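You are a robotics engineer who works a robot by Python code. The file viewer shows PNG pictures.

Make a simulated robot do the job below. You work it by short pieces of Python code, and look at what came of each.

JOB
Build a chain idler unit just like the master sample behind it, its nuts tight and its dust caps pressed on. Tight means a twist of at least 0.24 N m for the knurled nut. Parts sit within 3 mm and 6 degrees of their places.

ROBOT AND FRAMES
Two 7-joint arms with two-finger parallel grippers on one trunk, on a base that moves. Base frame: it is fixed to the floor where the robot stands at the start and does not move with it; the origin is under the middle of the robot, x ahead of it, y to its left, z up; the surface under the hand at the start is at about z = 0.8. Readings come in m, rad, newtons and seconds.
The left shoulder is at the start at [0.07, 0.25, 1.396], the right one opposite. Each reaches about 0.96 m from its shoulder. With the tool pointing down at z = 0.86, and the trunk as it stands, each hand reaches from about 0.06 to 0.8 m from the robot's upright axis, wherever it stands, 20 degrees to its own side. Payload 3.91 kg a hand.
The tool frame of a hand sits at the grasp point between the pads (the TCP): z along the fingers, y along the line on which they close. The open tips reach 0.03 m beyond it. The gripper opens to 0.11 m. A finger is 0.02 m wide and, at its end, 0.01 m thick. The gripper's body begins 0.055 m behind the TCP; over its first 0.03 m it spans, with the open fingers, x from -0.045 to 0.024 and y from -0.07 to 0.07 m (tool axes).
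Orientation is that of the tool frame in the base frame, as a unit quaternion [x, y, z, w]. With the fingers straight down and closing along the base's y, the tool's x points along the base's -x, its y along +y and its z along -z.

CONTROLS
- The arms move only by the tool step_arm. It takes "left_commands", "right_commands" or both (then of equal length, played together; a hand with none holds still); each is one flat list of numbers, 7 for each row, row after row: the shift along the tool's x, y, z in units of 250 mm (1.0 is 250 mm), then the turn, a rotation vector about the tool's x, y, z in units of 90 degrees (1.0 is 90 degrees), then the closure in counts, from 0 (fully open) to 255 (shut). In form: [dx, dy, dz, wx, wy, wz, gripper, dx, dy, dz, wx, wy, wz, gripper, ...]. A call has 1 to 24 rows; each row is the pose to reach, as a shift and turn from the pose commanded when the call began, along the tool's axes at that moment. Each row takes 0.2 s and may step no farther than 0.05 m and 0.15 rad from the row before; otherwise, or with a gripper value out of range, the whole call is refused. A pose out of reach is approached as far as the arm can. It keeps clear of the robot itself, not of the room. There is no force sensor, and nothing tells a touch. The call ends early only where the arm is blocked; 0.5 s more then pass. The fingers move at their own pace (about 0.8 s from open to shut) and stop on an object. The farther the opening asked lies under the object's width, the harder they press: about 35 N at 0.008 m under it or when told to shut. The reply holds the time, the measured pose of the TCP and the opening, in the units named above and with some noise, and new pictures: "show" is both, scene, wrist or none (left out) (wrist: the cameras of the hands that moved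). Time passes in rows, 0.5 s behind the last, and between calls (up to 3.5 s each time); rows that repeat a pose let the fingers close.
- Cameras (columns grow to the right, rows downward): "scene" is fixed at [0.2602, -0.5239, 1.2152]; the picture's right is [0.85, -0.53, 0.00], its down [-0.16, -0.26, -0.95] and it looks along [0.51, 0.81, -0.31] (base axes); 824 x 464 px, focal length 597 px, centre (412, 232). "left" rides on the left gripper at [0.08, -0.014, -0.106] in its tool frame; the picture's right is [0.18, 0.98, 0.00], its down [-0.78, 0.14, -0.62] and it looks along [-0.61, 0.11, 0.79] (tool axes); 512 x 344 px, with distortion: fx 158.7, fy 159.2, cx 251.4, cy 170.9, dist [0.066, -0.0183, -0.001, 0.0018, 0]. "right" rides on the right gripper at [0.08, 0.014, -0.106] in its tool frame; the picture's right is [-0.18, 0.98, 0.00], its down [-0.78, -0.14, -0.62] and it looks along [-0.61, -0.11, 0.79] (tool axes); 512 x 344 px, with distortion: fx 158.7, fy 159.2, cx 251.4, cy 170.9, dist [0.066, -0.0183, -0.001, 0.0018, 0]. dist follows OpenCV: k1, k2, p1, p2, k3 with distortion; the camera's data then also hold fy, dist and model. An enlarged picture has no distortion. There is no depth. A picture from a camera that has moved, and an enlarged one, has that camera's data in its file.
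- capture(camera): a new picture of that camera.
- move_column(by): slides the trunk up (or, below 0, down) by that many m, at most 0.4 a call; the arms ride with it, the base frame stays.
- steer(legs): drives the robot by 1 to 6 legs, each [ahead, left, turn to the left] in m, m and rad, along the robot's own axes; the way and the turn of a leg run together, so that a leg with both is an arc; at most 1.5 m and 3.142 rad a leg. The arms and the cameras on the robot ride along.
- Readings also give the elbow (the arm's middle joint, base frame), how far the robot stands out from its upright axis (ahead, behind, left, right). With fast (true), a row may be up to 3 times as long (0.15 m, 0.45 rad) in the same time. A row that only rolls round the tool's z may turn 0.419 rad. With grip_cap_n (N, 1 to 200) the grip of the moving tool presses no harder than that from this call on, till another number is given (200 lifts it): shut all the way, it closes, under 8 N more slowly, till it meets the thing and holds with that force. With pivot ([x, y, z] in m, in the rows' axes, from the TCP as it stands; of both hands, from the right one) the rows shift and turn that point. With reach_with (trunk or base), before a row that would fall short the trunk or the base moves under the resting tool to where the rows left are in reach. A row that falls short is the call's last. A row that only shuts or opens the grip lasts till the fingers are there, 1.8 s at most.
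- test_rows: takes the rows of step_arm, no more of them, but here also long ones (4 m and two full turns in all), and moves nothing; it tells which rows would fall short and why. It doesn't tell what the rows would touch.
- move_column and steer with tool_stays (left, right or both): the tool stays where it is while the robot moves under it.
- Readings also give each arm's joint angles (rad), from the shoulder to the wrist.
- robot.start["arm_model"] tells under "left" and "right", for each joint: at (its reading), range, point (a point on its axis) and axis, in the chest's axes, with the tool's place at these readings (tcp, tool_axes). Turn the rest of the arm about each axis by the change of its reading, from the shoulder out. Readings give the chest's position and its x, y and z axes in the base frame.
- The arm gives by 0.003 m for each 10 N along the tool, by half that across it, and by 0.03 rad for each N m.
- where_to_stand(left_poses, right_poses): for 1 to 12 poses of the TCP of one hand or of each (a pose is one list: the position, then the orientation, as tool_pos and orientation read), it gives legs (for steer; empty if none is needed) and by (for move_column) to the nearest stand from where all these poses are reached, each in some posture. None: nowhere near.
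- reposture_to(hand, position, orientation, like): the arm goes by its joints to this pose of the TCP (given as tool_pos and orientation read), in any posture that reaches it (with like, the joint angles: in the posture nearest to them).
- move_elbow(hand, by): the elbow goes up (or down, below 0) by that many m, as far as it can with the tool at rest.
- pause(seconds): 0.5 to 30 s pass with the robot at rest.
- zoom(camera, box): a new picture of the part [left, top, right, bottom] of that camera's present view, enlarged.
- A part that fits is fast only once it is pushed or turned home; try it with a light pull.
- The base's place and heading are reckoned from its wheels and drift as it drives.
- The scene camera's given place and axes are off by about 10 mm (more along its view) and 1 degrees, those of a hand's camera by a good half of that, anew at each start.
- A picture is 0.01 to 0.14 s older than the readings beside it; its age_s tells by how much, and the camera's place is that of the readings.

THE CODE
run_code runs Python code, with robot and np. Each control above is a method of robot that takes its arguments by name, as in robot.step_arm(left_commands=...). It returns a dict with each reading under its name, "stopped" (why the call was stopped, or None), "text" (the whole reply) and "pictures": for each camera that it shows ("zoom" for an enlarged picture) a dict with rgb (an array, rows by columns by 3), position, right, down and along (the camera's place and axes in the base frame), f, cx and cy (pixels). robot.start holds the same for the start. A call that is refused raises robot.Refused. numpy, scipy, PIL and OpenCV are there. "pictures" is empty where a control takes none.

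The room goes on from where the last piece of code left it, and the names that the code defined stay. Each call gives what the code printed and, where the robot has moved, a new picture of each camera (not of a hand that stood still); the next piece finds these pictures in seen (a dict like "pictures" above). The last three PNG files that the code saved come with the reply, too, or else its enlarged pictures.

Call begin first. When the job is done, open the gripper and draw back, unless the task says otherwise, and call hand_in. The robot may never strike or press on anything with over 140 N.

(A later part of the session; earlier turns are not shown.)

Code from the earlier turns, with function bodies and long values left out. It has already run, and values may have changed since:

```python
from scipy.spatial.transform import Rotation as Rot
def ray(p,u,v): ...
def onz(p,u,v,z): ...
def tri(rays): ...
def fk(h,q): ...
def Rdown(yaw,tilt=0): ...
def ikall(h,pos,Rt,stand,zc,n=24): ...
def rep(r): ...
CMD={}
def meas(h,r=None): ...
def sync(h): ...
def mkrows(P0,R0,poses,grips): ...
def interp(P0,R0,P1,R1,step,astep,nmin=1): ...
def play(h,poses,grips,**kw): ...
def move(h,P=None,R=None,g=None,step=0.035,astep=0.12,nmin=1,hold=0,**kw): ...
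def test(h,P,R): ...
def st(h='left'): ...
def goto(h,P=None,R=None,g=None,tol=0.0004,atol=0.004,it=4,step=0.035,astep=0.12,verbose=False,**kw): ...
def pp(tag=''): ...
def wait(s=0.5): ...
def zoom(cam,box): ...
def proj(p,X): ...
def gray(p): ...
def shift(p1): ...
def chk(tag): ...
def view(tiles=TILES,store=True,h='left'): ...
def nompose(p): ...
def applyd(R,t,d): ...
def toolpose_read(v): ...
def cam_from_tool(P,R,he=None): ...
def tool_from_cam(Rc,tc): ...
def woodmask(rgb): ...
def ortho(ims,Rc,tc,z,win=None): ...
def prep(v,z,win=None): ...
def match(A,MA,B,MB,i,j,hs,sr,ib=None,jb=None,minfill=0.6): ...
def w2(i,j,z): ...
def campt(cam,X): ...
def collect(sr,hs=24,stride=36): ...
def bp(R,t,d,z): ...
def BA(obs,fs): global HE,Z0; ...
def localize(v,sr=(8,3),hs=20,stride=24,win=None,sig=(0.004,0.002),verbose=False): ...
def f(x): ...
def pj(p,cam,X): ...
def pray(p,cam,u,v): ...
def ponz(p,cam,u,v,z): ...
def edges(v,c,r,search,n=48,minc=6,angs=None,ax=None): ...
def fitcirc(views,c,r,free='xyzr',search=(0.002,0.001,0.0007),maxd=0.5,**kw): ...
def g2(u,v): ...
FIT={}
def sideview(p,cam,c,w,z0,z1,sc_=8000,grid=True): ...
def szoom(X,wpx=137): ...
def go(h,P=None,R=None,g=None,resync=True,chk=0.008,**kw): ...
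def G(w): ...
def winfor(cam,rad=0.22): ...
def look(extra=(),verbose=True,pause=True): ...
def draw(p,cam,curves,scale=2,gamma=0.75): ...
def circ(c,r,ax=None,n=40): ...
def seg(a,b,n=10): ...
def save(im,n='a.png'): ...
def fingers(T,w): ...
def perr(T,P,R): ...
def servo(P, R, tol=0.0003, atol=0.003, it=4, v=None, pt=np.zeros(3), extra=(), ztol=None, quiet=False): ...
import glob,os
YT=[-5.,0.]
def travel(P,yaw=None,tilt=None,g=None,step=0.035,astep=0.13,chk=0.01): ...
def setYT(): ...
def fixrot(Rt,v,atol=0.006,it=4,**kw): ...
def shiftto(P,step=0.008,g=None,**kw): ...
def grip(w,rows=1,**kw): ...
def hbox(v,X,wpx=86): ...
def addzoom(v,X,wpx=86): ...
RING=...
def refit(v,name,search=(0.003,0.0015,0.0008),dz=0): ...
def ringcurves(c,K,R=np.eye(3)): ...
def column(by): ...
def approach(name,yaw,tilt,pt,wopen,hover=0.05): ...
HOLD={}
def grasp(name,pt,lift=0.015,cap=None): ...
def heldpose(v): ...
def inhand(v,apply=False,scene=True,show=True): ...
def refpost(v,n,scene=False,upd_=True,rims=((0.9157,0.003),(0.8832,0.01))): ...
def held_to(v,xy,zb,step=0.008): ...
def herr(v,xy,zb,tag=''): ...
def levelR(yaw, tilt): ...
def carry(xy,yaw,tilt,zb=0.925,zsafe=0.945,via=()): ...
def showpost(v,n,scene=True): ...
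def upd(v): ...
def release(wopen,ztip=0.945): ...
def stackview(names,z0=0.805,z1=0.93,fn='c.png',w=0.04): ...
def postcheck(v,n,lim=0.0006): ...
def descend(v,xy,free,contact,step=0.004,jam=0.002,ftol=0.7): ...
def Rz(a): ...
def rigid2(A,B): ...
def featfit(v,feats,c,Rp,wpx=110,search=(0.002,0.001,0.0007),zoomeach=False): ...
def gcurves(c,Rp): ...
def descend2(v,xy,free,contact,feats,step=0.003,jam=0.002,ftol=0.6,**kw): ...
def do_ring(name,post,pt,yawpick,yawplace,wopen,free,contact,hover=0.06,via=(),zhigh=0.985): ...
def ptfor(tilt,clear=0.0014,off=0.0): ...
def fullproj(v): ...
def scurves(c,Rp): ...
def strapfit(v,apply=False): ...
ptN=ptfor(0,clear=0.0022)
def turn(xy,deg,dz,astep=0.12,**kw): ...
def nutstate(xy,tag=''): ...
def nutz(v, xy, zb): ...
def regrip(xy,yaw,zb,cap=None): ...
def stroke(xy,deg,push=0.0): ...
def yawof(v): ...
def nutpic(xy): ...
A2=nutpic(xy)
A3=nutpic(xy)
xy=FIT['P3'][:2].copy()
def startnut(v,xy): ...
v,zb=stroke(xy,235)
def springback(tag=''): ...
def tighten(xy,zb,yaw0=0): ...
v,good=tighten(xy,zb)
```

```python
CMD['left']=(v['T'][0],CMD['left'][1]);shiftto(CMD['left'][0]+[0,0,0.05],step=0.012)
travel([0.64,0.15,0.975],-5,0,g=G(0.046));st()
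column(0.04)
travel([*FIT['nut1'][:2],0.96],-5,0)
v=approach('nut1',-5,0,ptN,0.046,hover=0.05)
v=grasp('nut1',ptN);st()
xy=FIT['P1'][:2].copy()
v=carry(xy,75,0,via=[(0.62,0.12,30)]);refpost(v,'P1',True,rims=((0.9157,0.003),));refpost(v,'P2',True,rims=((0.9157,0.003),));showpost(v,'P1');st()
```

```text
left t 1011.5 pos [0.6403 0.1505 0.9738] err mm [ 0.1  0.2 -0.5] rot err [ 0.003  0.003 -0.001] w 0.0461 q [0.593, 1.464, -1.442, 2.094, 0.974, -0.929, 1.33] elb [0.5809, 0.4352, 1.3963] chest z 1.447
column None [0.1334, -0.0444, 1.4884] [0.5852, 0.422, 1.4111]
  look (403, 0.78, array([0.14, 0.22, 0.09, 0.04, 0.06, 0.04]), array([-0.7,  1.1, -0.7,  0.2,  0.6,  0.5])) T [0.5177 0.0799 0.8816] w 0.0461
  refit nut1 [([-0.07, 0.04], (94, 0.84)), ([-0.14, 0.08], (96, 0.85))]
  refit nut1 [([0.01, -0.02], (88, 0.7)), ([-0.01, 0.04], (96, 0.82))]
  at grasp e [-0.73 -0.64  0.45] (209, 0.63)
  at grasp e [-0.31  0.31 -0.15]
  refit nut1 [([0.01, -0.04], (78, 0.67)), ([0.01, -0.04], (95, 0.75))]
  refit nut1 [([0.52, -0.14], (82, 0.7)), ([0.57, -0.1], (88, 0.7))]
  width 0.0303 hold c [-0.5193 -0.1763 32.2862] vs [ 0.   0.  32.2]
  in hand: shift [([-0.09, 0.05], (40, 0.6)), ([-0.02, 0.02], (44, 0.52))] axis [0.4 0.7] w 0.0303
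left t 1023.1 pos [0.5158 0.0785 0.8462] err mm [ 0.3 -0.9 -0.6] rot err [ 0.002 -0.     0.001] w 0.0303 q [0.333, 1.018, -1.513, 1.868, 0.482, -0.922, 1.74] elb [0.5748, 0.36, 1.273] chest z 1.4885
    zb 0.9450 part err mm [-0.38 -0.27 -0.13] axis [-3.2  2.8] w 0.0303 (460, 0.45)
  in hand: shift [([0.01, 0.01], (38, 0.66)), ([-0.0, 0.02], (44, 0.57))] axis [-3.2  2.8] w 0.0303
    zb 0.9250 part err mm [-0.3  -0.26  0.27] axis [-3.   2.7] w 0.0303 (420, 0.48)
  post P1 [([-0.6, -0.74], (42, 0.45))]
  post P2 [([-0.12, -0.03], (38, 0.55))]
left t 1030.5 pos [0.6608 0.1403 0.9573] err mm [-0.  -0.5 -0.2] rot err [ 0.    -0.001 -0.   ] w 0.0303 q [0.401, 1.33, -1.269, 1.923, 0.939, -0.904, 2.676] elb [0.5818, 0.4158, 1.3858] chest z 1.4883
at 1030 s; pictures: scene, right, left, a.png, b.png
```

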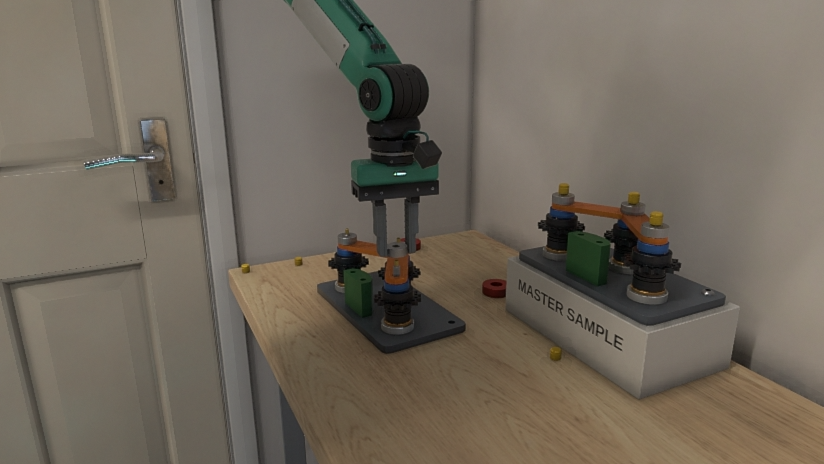

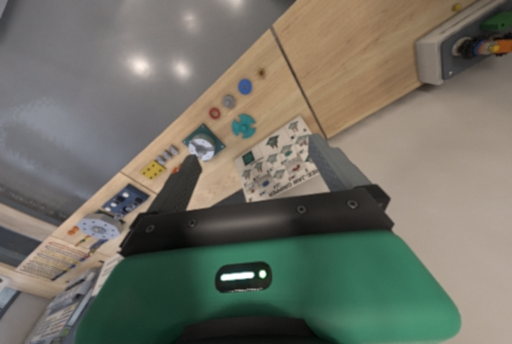

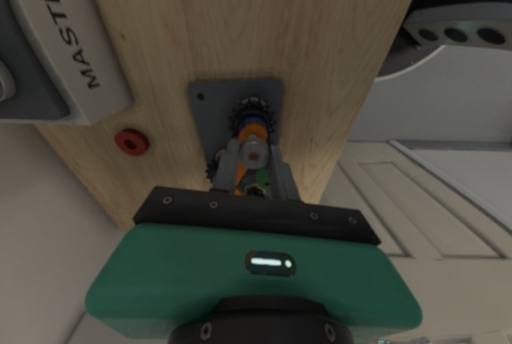

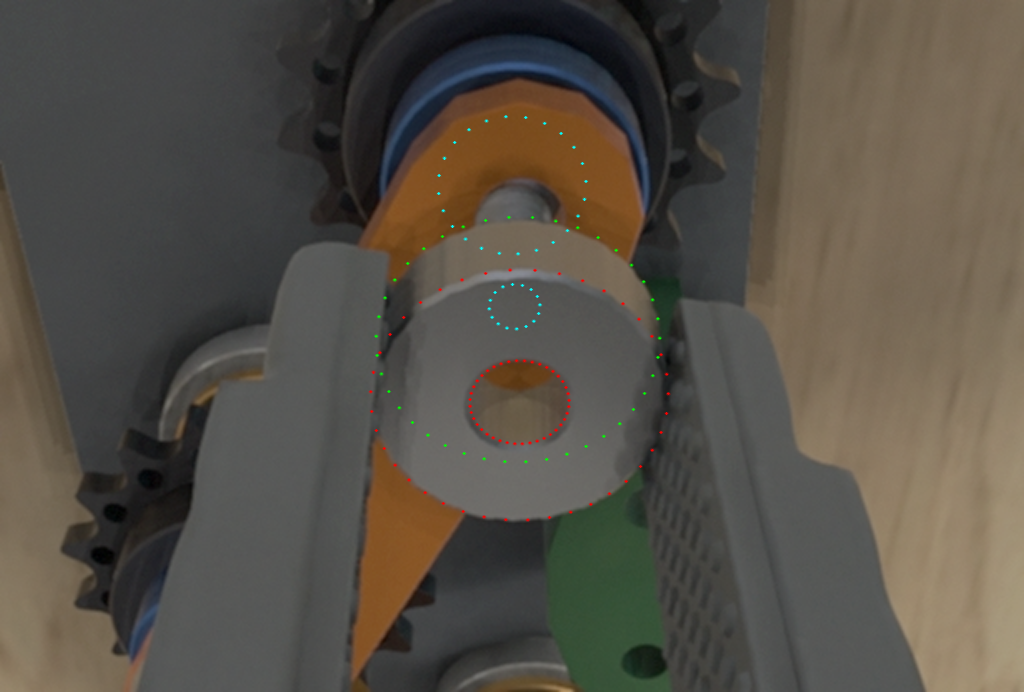

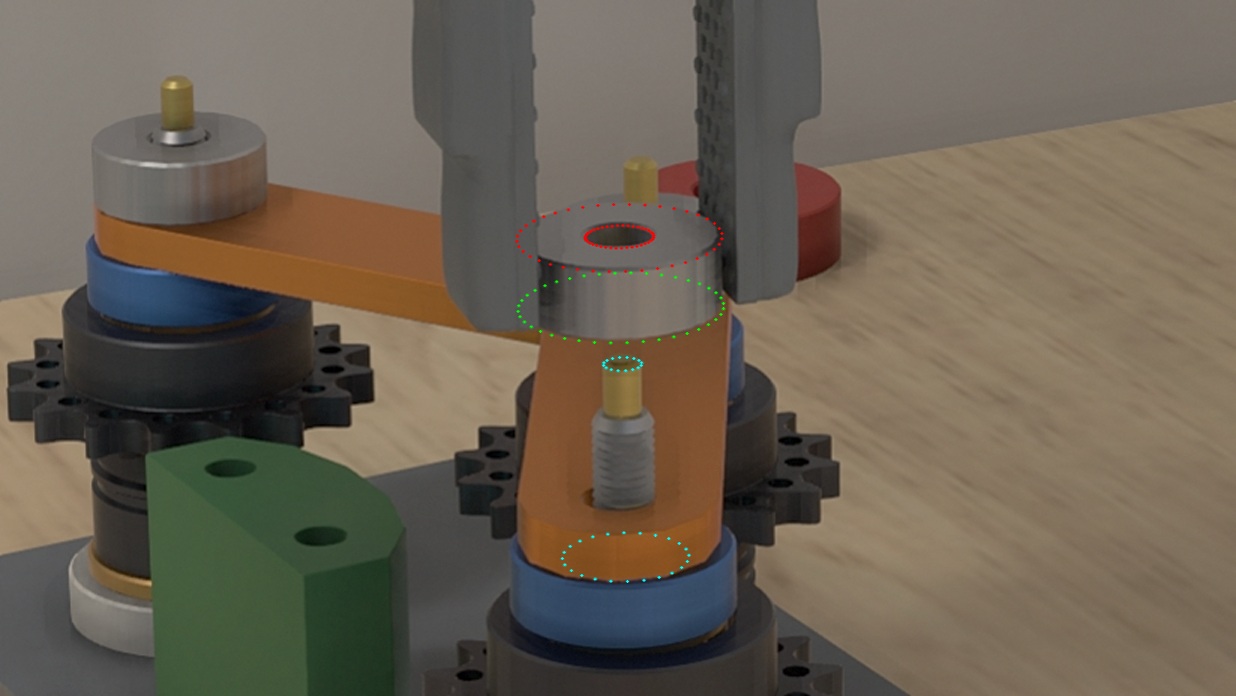

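```python
v,zb=startnut(v,xy)
for k in range(4):
    zb=regrip(xy,75,zb);v,zb=stroke(xy,305,0.0003)
zb=regrip(xy,75,zb);v,zb=stroke(xy,270)
showpost(v,'P1');st()
```

```text
free zb 0.9190 part err mm [0.22 0.25 0.38] axis [-3.   2.8] w 0.0303 (415, 0.49)
   free zb 0.9110 part err mm [ 0.39 -0.16 -0.83] axis [-2.9  2.7] w 0.0303 (394, 0.51)
   in zb 0.9065 part err mm [-0.19  0.11 -0.07] axis [-3.1  2.7] w 0.0303 (381, 0.48)
  in hand: shift [([0.02, -0.05], (38, 0.74)), ([-0.01, 0.01], (43, 0.51))] axis [-3.1  2.7] w 0.0303
   in zb 0.9035 part err mm [0.14 0.38 0.02] axis [-3.1  2.6] w 0.0303 (368, 0.52)
  in hand: shift [([0.68, 0.11], (39, 0.36)), ([0.02, 0.01], (43, 0.58))] axis [-3.1  2.6] w 0.0303
   in zb 0.8985 part err mm [-0.07 -0.17  2.76] axis [-3.2  2.4] w 0.0303 (368, 0.48)
  in hand: shift [([0.11, -0.38], (39, 0.44)), ([0.02, -0.16], (43, 0.58))] axis [-3.2  2.4] w 0.0303
  JAM?
stopped at 0.9012569508952142
 yaw -75.0 nut [-0.15 -0.  ] zb 0.9006 T-cmd [-0.17  0.04  1.55] rot [-1.8  0.4  2.4] w 0.0303 q7 0.103 (431, 0.53)
 yaw -220.0 nut [ 0.04 -0.12] zb 0.9000 T-cmd [ 0.09 -0.11  1.54] rot [ 0.6  1.2 -1. ] w 0.0303 q7 -2.354 (551, 0.67)
sank 1.2431858367646376
  nut zb expected 0.9000 seen 0.8995 (42, 0.5)
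  regrip c [-0.2   0.3  33.25] w 0.0301
 yaw -229.9 nut [-0.55 -0.25] zb 0.8982 T-cmd [-0.44 -0.26  0.27] rot [0.2 3.4 0.4] w 0.03 q7 -2.527 (540, 0.61)
  nut zb expected 0.8982 seen 0.8983 (43, 0.51)
  regrip c [-0.11  0.39 32.39] w 0.0303
 yaw -230.1 nut [-0.6  -0.37] zb 0.8970 T-cmd [-0.52 -0.4   0.27] rot [ 0.8  2.6 -0.6] w 0.0303 q7 -2.536 (535, 0.65)
  nut zb expected 0.8970 seen 0.8971 (40, 0.62)
  regrip c [-0.23 -0.38 32.66] w 0.0304
 yaw -229.7 nut [-0.12  0.36] zb 0.8959 T-cmd [0.03 0.19 0.38] rot [ 5.1  4.6 -6.4] w 0.0303 q7 -2.534 (529, 0.59)
  nut zb expected 0.8959 seen 0.8958 (41, 0.61)
  regrip c [ 0.33  0.   32.76] w 0.0311
 yaw -230.2 nut [-0.12 -0.3 ] zb 0.8945 T-cmd [-0.09 -0.31  0.3 ] rot [0.1 0.9 1.5] w 0.0311 q7 -2.529 (527, 0.65)
  nut zb expected 0.8945 seen 0.8945 (42, 0.57)
  regrip c [-0.15  0.57 32.59] w 0.0313
 yaw -194.8 nut [-0.56 -0.69] zb 0.8933 T-cmd [-0.58 -0.63 -0.05] rot [-1.8 -0.6 -3.2] w 0.0313 q7 -1.929 (565, 0.52)
left t 1162.7 pos [0.6611 0.1416 0.9256] err mm [-0.7 -0.4 -0.4] rot err [-0.002 -0.002 -0.005] w 0.0313 q [0.859, 1.271, -1.861, 1.836, 0.941, -0.742, -1.929] elb [0.6228, 0.3838, 1.3993] chest z 1.4888
at 1163 s; pictures: scene, left, a.png, b.png
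```

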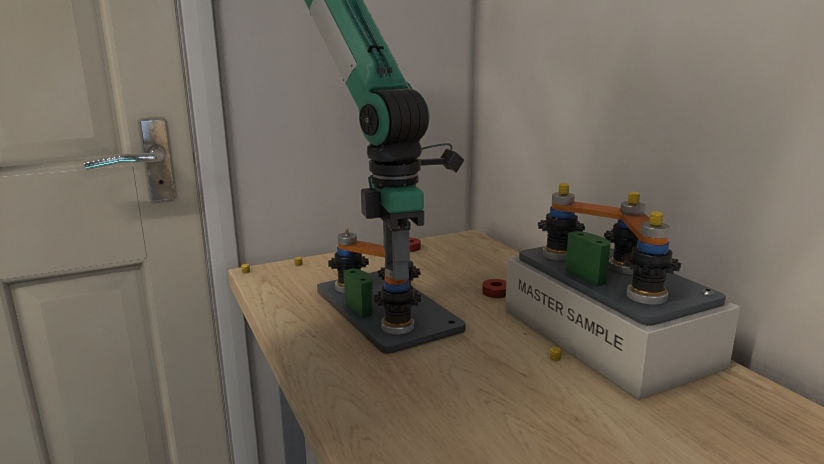

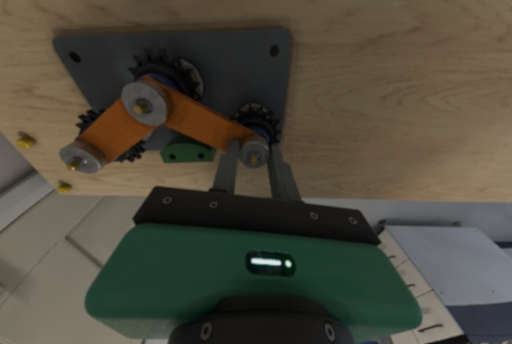

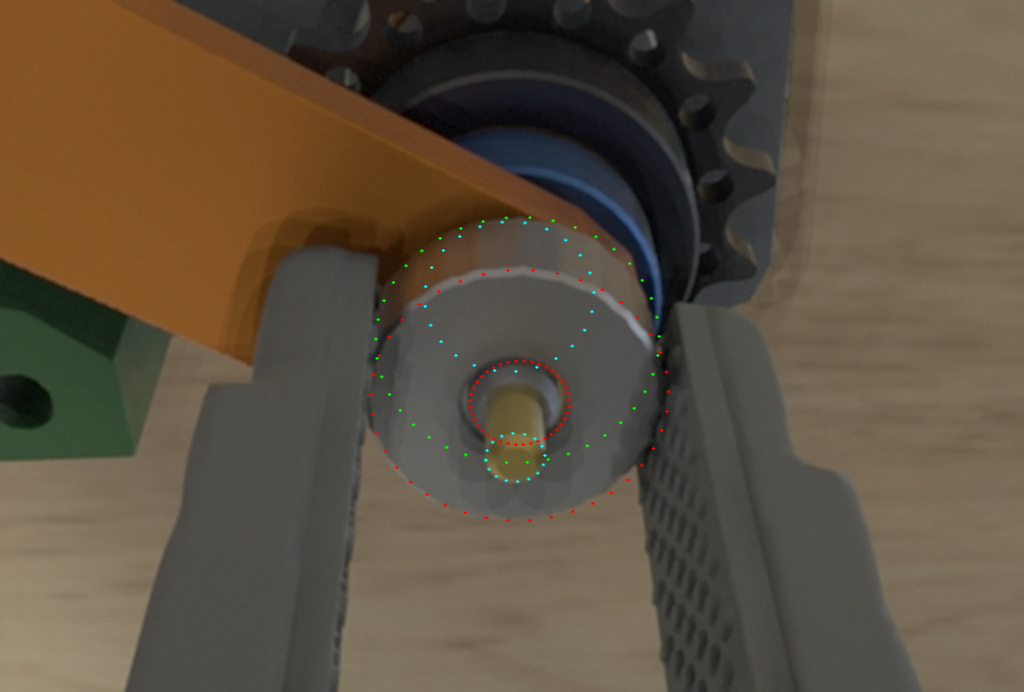

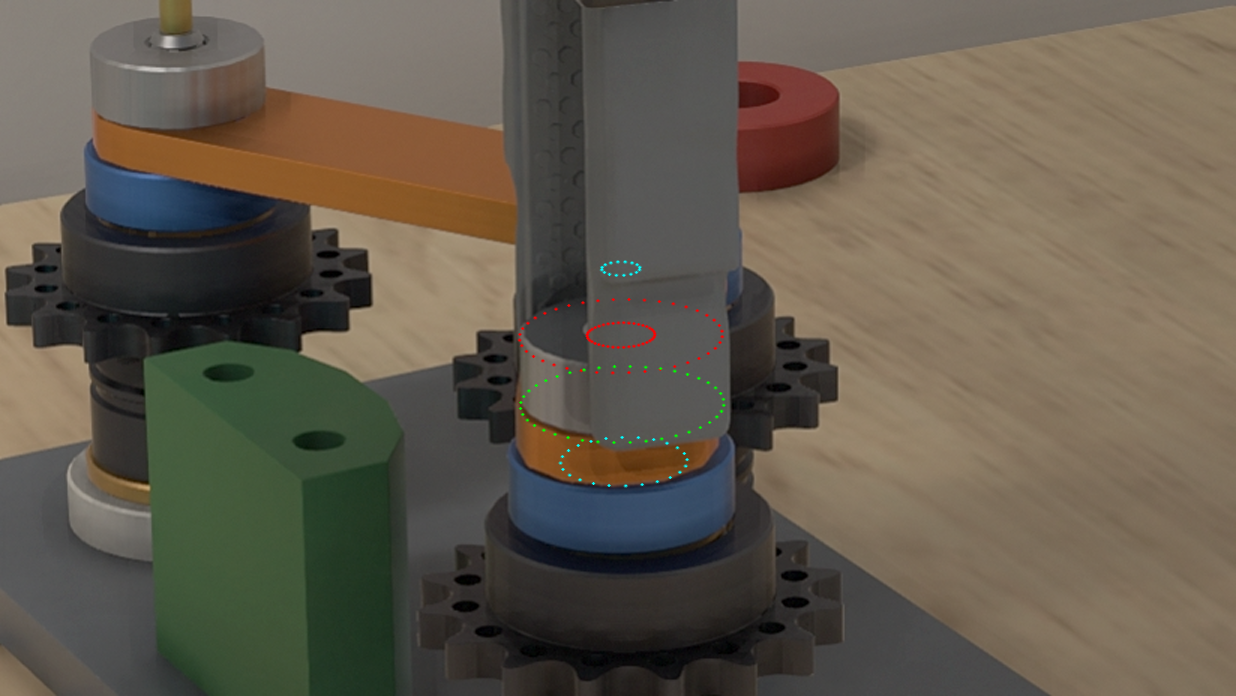

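```python
v,good=tighten(xy,zb);print(good)
CMD['left']=(v['T'][0],CMD['left'][1]);shiftto(CMD['left'][0]+[0,0,0.05],step=0.012)
travel([0.68,0.22,1.0],-5,0,g=G(0.03));st()
v=look()
for n in('P1','P2','P3'):
    addzoom(v,[*FIT[n][:2],0.91]);refpost(v,n,True,rims=((0.9157,0.003),(0.9052,0.0159)))
stackview(['P1','P2','P3'],z0=0.86,z1=0.93,w=0.03)
```

```text
before spring-back mrad [-0.1  0.9 -0.4] => about 0.01 N m shift [0.99 0.53 0.29]
  nut zb expected 0.8933 seen 0.8934 (40, 0.55)
  regrip c [ 0.1  -0.11 32.7 ] w 0.0302
step 0 spring-back mrad [ 0.4  1.3 -9.1] => about 0.30 N m shift [0.55 0.78 0.21]
  nut zb expected 0.8934 seen 0.8935 (41, 0.49)
  regrip c [ 0.15 -0.19 32.93] w 0.03
step 1 spring-back mrad [  0.    1.1 -18.3] => about 0.61 N m shift [-0.38 -0.56  0.13]
  nut zb expected 0.8935 seen 0.8935 (41, 0.56)
  regrip c [ 0.02 -0.21 32.39] w 0.0303
step 2 spring-back mrad [ 7.5 -3.7 -9.5] => about 0.32 N m shift [ 0.96 -0.44  0.14]
  nut zb expected 0.8935 seen 0.8933 (43, 0.53)
  regrip c [-0.07 -0.08 32.51] w 0.0309
step 3 spring-back mrad [  1.2  -3.8 -16.7] => about 0.56 N m shift [1.11 0.57 0.23]
2
left t 1203.7 pos [0.6783 0.2204 0.9981] err mm [-0.7  0.2 -0.8] rot err [-0.001  0.001 -0.001] w 0.0296 q [0.585, 1.541, -1.484, 1.939, 1.119, -0.761, 1.096] elb [0.5669, 0.4494, 1.4636] chest z 1.4871
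  look (764, 0.64, array([0.08, 0.16, 0.03, 0.05, 0.04, 0.03]), array([-1. ,  0.1, -0.5,  0.3,  0.4,  0.4])) T [0.6788 0.2207 0.9981] w 0.0296
  post P1 [([-0.11, -0.03], (181, 0.82)), ([-0.21, 0.05], (145, 0.57))]
  post P2 [([-0.04, -0.08], (139, 0.78)), ([-0.18, -0.2], (152, 0.66))]
  post P3 [([-0.2, 0.03], (139, 0.65)), ([-0.33, -0.06], (135, 0.56))]
at 1204 s; pictures: scene, left, c.png
```

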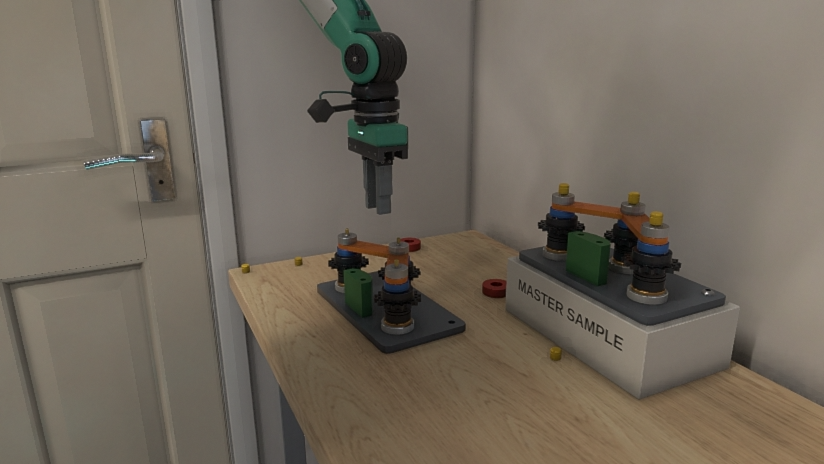

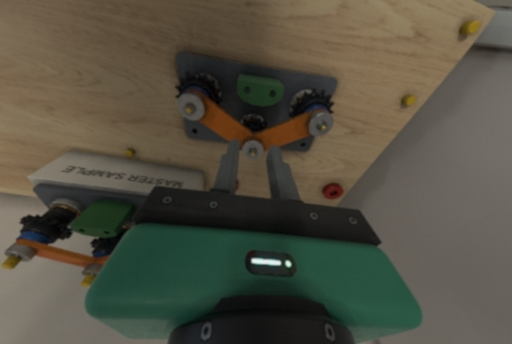

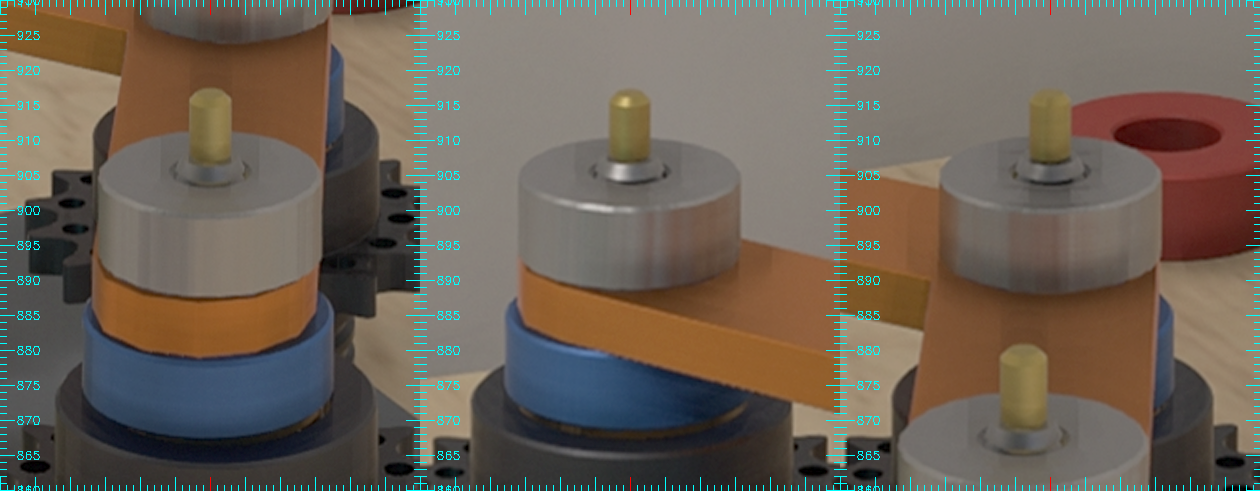

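```python
RING['cap']['pre']=0.018
ptC=ptfor(0,clear=0.0025)
travel([0.70,0.36,0.98],-7,0,g=G(0.03))
column(-0.17)
travel([*FIT['cap2'][:2],0.95],-7,0);st()
v=approach('cap2',-7,0,ptC,0.03,hover=0.05);st()
v=grasp('cap2',ptC);st();os.replace('a.png','c.png')
xy=FIT['P2'][:2].copy()
v=carry(xy,-30,0,zb=0.927);showpost(v,'P2');st()
```

```text
column None [0.133, -0.0435, 1.3193] [0.4626, 0.4908, 1.4307]
!! elbow [0.4301, 0.4968, 1.4362]
left t 1211.1 pos [0.6523 0.4916 0.9467] err mm [-0.4 -0.  -1.3] rot err [-0.003  0.    -0.003] w 0.0296 q [0.768, 2.053, -1.778, 1.763, 1.899, -0.613, -0.04] elb [0.4301, 0.4968, 1.4362] chest z 1.3193
  look (193, 0.54, array([0.35, 0.33, 0.15, 0.07, 0.1 , 0.06]), array([ 0.6,  0.1, -0.1,  0.3, -0.7,  0.5])) T [0.6542 0.4919 0.8843] w 0.0296
  refit cap2 [([-0.08, -0.07], (91, 0.68))]
left t 1212.7 pos [0.6542 0.4931 0.8838] err mm [ 0.1  1.2 -0.4] rot err [ 0.001 -0.002  0.002] w 0.0296 q [0.763, 1.913, -1.888, 1.672, 1.902, -0.485, -0.014] elb [0.469, 0.4911, 1.3988] chest z 1.3193
  refit cap2 [([0.05, -0.01], (91, 0.78))]
  at grasp e [-0.68  0.47 -0.99] (113, 0.64)
  at grasp e [-0.18 -0.14 -0.08]
  refit cap2 [([0.03, -0.01], (91, 0.73))]
  refit cap2 [([-0.05, -0.54], (76, 0.53))]
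  width 0.0137 hold c [-0.465  -0.1682 32.2376] vs [ 0.   0.  32.5]
  in hand: shift [([-0.06, 0.0], (39, 0.44))] axis [ 0.1 -0.8] w 0.0137
left t 1219.5 pos [0.654  0.4914 0.8471] err mm [ 1.2 -0.2 -0.6] rot err [-0.001  0.     0.   ] w 0.0137 q [0.761, 1.827, -1.957, 1.609, 1.943, -0.412, -0.031] elb [0.4941, 0.4858, 1.3749] chest z 1.3193
  rot err [-2.4  7.2 -3.6]
    zb 0.9450 part err mm [2.37 1.36 0.34] axis [-3.7 -0.4] w 0.0137 (601, 0.54)
  in hand: shift [([-0.04, -0.01], (37, 0.57))] axis [-3.7 -0.4] w 0.0137
    zb 0.9270 part err mm [-0.78 -0.8   1.22] axis [-3.5 -0.1] w 0.0137 (548, 0.55)
left t 1226.6 pos [0.6688 0.3104 0.9593] err mm [-0.3 -0.  -0.9] rot err [ 0.001 -0.004 -0.   ] w 0.0137 q [0.656, 1.937, -1.463, 2.094, 1.435, -0.759, 0.309] elb [0.4776, 0.4855, 1.4218] chest z 1.3189
at 1227 s; pictures: scene, right, left, c.png, a.png, b.png
```

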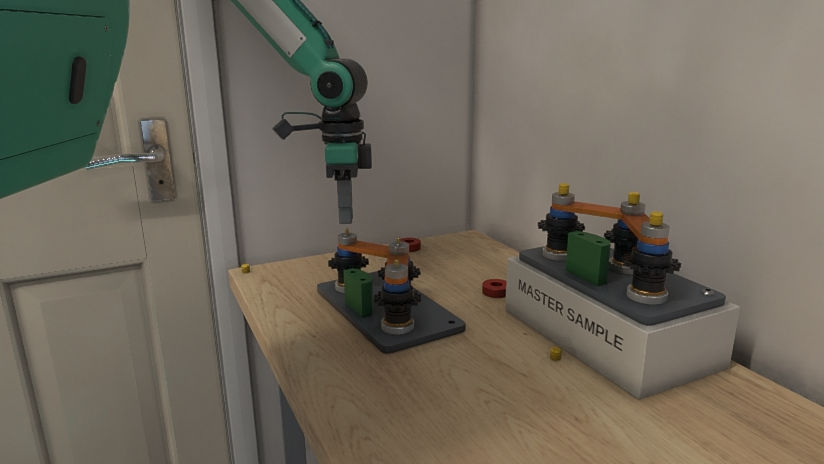

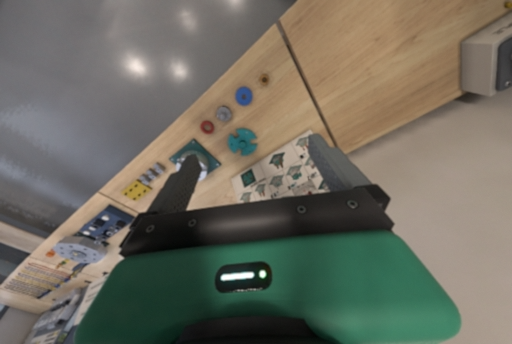

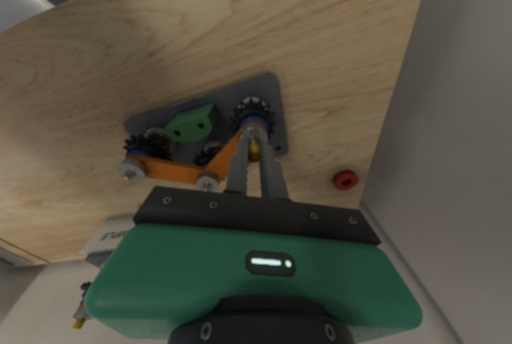

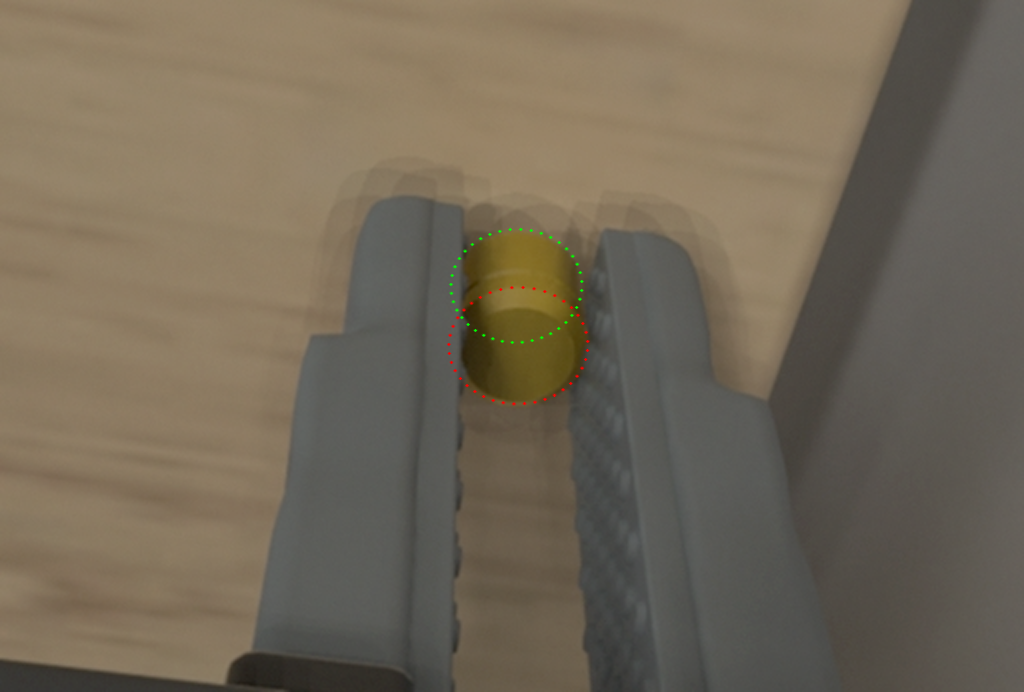

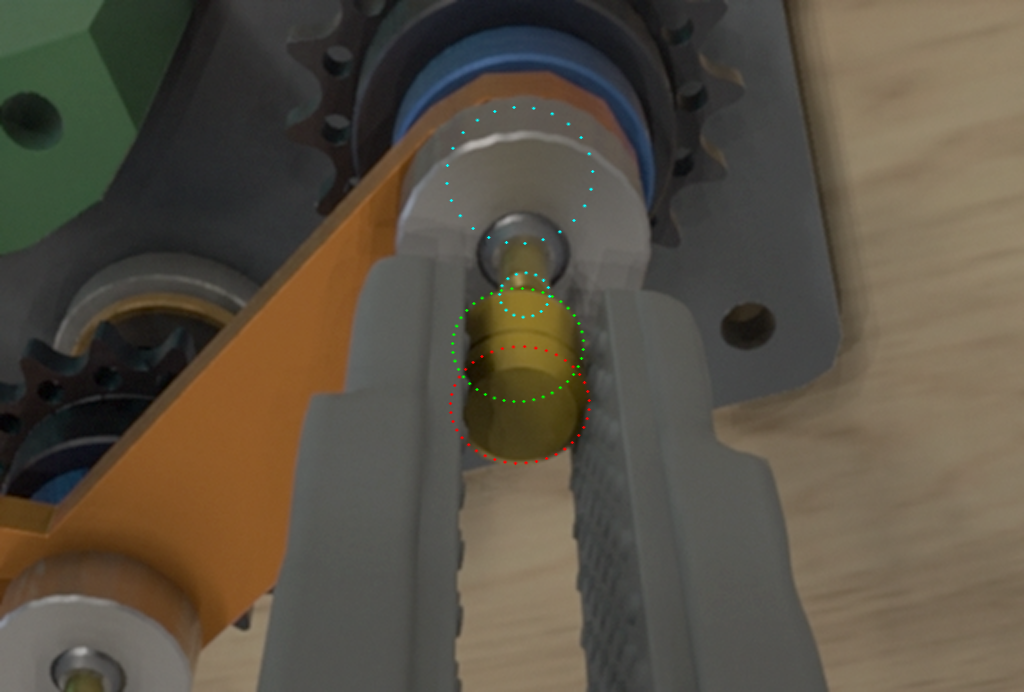

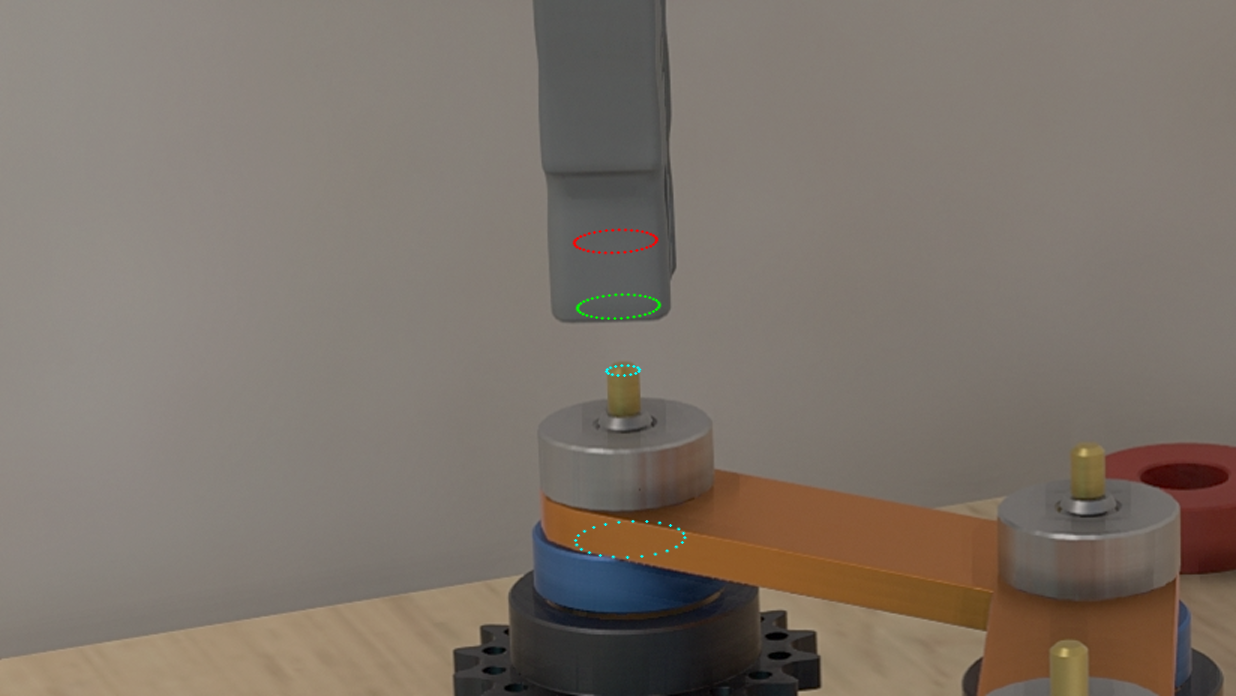

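```python
v=carry(xy,63,0,zb=0.926,zsafe=0.935)
v,ok=descend(v,xy,[0.9215,0.919],[0.9155,0.9125,0.9095,0.9065],step=0.0015,jam=0.0016,ftol=0.4);showpost(v,'P2');st()
```

```text
rot err [-6.1  1.9 -2.3]
    zb 0.9350 part err mm [-0.03  0.09  0.58] axis [-1.5 -1.4] w 0.0137 (580, 0.54)
  in hand: shift [([-0.01, 0.0], (43, 0.58))] axis [-1.5 -1.4] w 0.0137
    zb 0.9260 part err mm [-0.29  0.81  0.04] axis [-1.4 -1.4] w 0.0137 (553, 0.53)
   free zb 0.9215 part err mm [-0.55  0.54  0.59] axis [-1.6 -1.4] w 0.0137 (529, 0.53)
   free zb 0.9190 part err mm [ 0.09 -0.27  0.08] axis [-1.5 -1.3] w 0.0137 (522, 0.5)
   in zb 0.9155 part err mm [-0.03 -0.4  -0.43] axis [-1.2 -1.5] w 0.0137 (509, 0.55)
  in hand: shift [([-0.03, -0.0], (42, 0.6))] axis [-1.2 -1.5] w 0.0137
   in zb 0.9125 part err mm [ 0.15 -0.52 -0.92] axis [-0.5 -3.1] w 0.0137 (490, 0.52)
  in hand: shift [([-1.07, 0.03], (43, 0.33))] axis [-0.5 -3.1] w 0.0137
   in zb 0.9095 part err mm [-0.08 -0.47 -0.76] axis [-1.6 -2.2] w 0.0137 (492, 0.52)
  in hand: shift [([-1.08, 0.08], (41, 0.24))] axis [-1.6 -2.2] w 0.0137
   in zb 0.9065 part err mm [ 0.09 -0.55  1.1 ] axis [-1.1 -4.3] w 0.0137 (486, 0.52)
  in hand: shift [([-0.11, -0.01], (41, 0.59))] axis [-1.1 -4.3] w 0.0137
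left t 1240.3 pos [0.6703 0.3105 0.9399] err mm [0.5 0.3 1.2] rot err [ 0.    -0.001 -0.001] w 0.0137 q [0.698, 1.888, -1.524, 2.061, 1.393, -0.759, 1.948] elb [0.4843, 0.4841, 1.4029] chest z 1.3196
at 1240 s; pictures: scene, left, a.png, b.png
```

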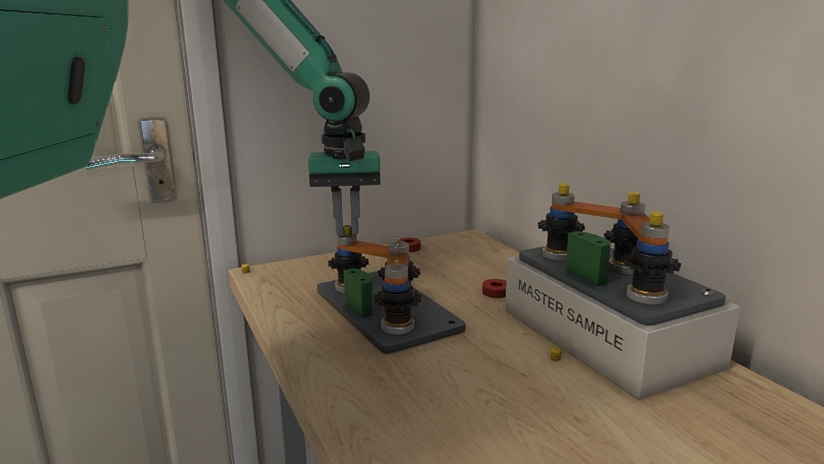

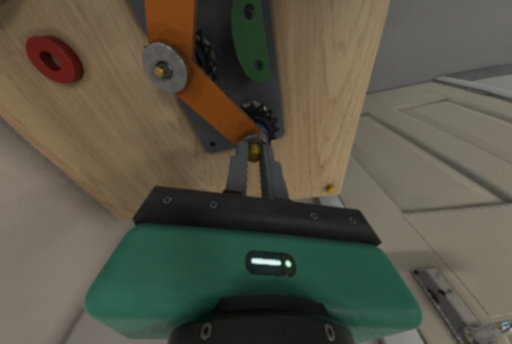

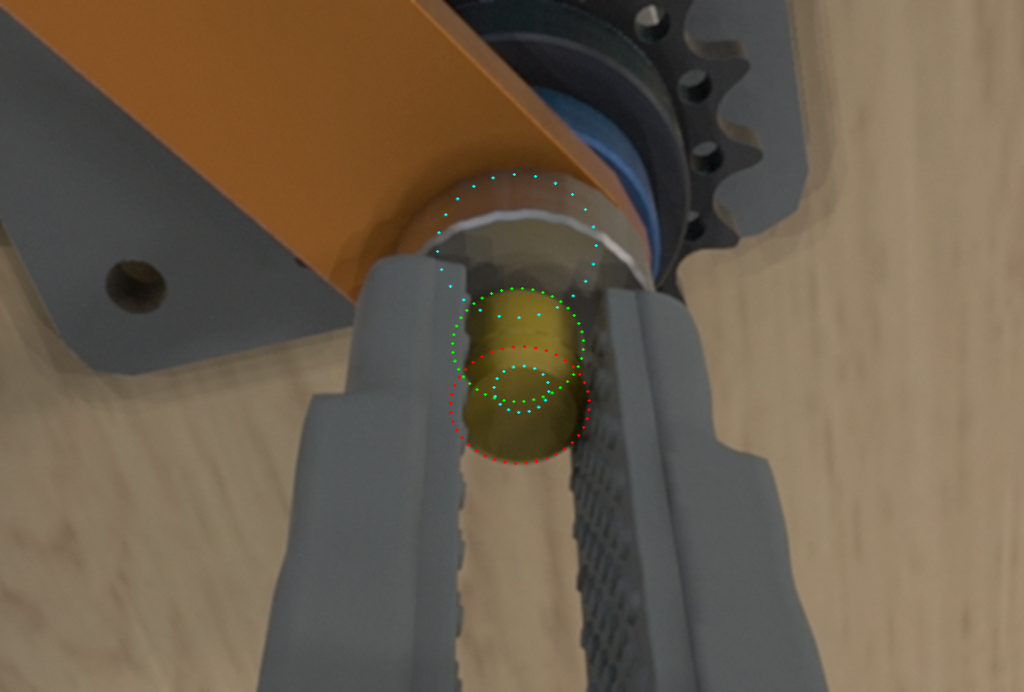

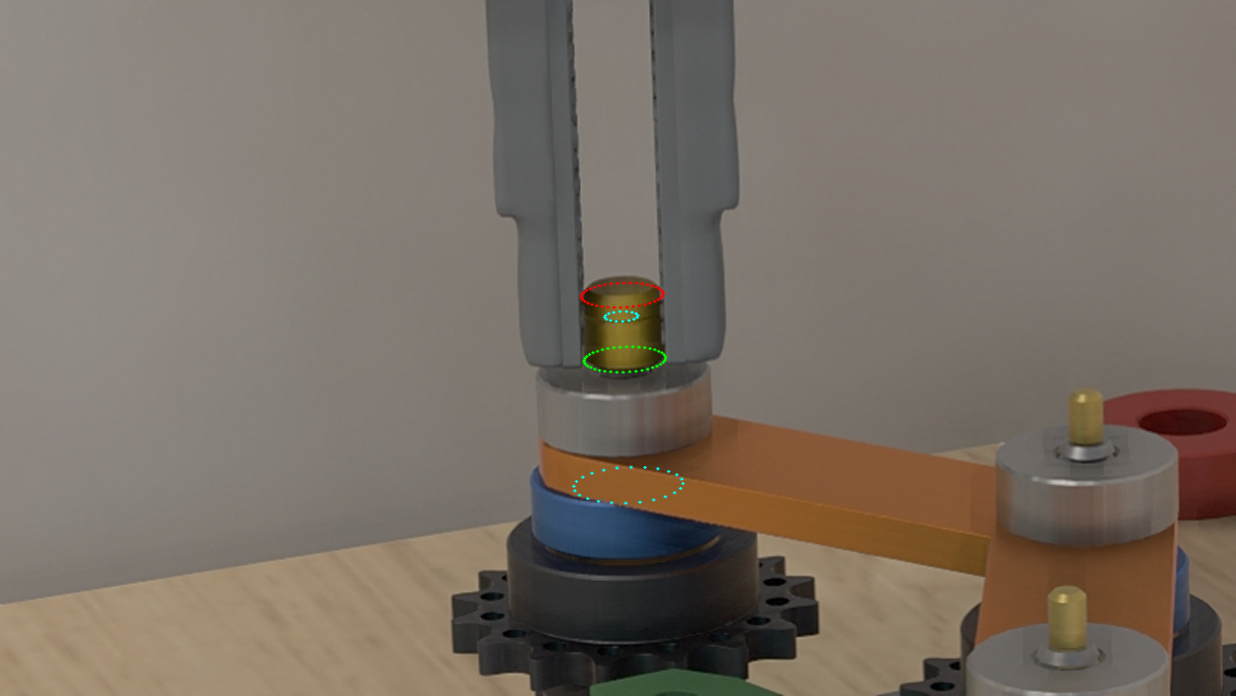

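```python
def capto(v,xy,zb,tag,step=0.0015):
    P=CMD['left'][0].copy();P[2]=zb-(v['T'][1]@HOLD['c'])[2];shiftto(P,step=step);v=look(verbose=False);e=herr(v,xy,zb,tag)
    print('      cap bottom %.4f, push about %.0f N'%(zb+e[2]/1000,e[2]/0.3));return v
v=capto(v,xy,0.9045,'press');v=capto(v,xy,0.9015,'press');inhand(v,show=False)
v=capto(v,xy,0.9075,'ease');v=capto(v,xy,0.909,'pull');inhand(v,show=False);showpost(v,'P2')
```

```text
press zb 0.9045 part err mm [ 0.11 -0.48  3.08] axis [-1.5 -5.3] w 0.0137 (487, 0.53)
      cap bottom 0.9076, push about 10 N
   press zb 0.9015 part err mm [ 0.11 -0.48  6.06] axis [-2.9 -6.5] w 0.0137 (487, 0.53)
      cap bottom 0.9076, push about 20 N
  in hand: shift [([-0.03, -0.0], (42, 0.62))] axis [-2.9 -6.5] w 0.0137
   ease zb 0.9075 part err mm [ 0.06 -0.28  0.17] axis [ 0.3 -3.5] w 0.0137 (484, 0.53)
      cap bottom 0.9077, push about 1 N
   pull zb 0.9090 part err mm [-0.01 -0.02 -1.2 ] axis [ 1.  -2.5] w 0.0137 (483, 0.54)
      cap bottom 0.9078, push about -4 N
  in hand: shift [([-0.03, 0.02], (40, 0.65))] axis [ 1.  -2.5] w 0.0137
at 1246 s; pictures: scene, a.png, b.png
```

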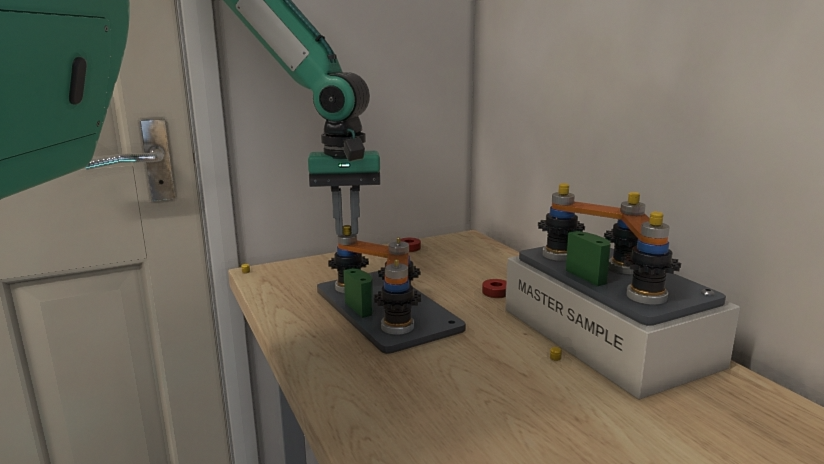

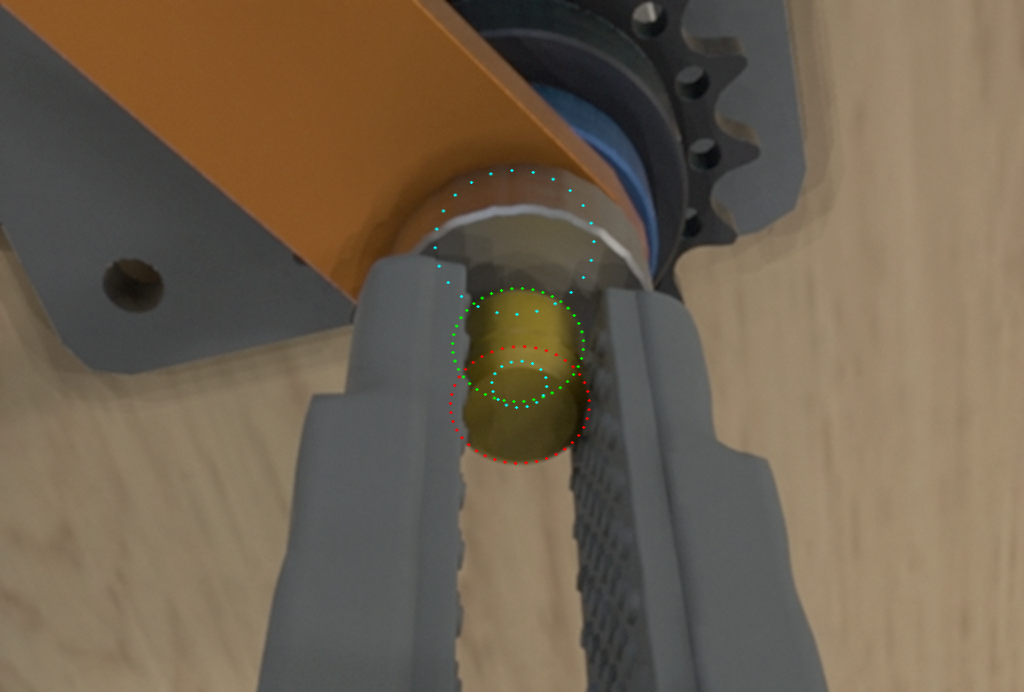

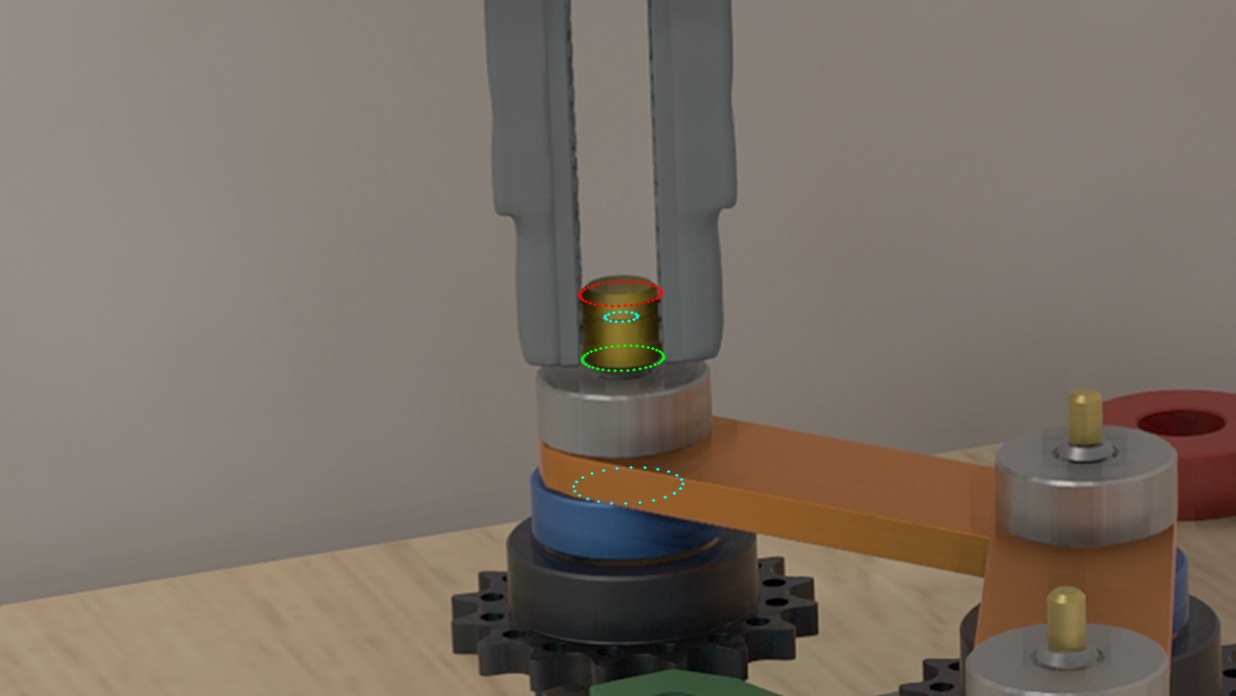

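```python
v=capto(v,xy,0.9103,'pull');inhand(v,show=False);zpull=heldpose(v)[0][2]
v=capto(v,xy,0.9015,'press');v=capto(v,xy,0.9068,'ease')
if zpull<0.9085:
    release(0.03,ztip=0.95)
    stackview(['P2'],z0=0.86,z1=0.93,w=0.03)
st()
```

```text
pull zb 0.9103 part err mm [-0.02 -0.02 -2.5 ] axis [-0.  -3.8] w 0.0137 (482, 0.53)
      cap bottom 0.9078, push about -8 N
  in hand: shift [([-0.02, 0.0], (41, 0.61))] axis [-0.  -3.8] w 0.0137
   press zb 0.9015 part err mm [-0.02 -0.03  6.27] axis [-2.7 -6.5] w 0.0137 (484, 0.52)
      cap bottom 0.9078, push about 21 N
   ease zb 0.9068 part err mm [-0.03 -0.02  0.98] axis [-2.5 -2.7] w 0.0137 (485, 0.52)
      cap bottom 0.9078, push about 3 N
left t 1254.0 pos [0.6707 0.31   0.9806] err mm [ 0.9 -0.2 -1.4] rot err [ 0.001  0.001 -0.001] w 0.0296 q [0.737, 1.97, -1.47, 2.115, 1.471, -0.834, 1.89] elb [0.4602, 0.4889, 1.4242] chest z 1.3176
at 1254 s; pictures: scene, left, c.png
```

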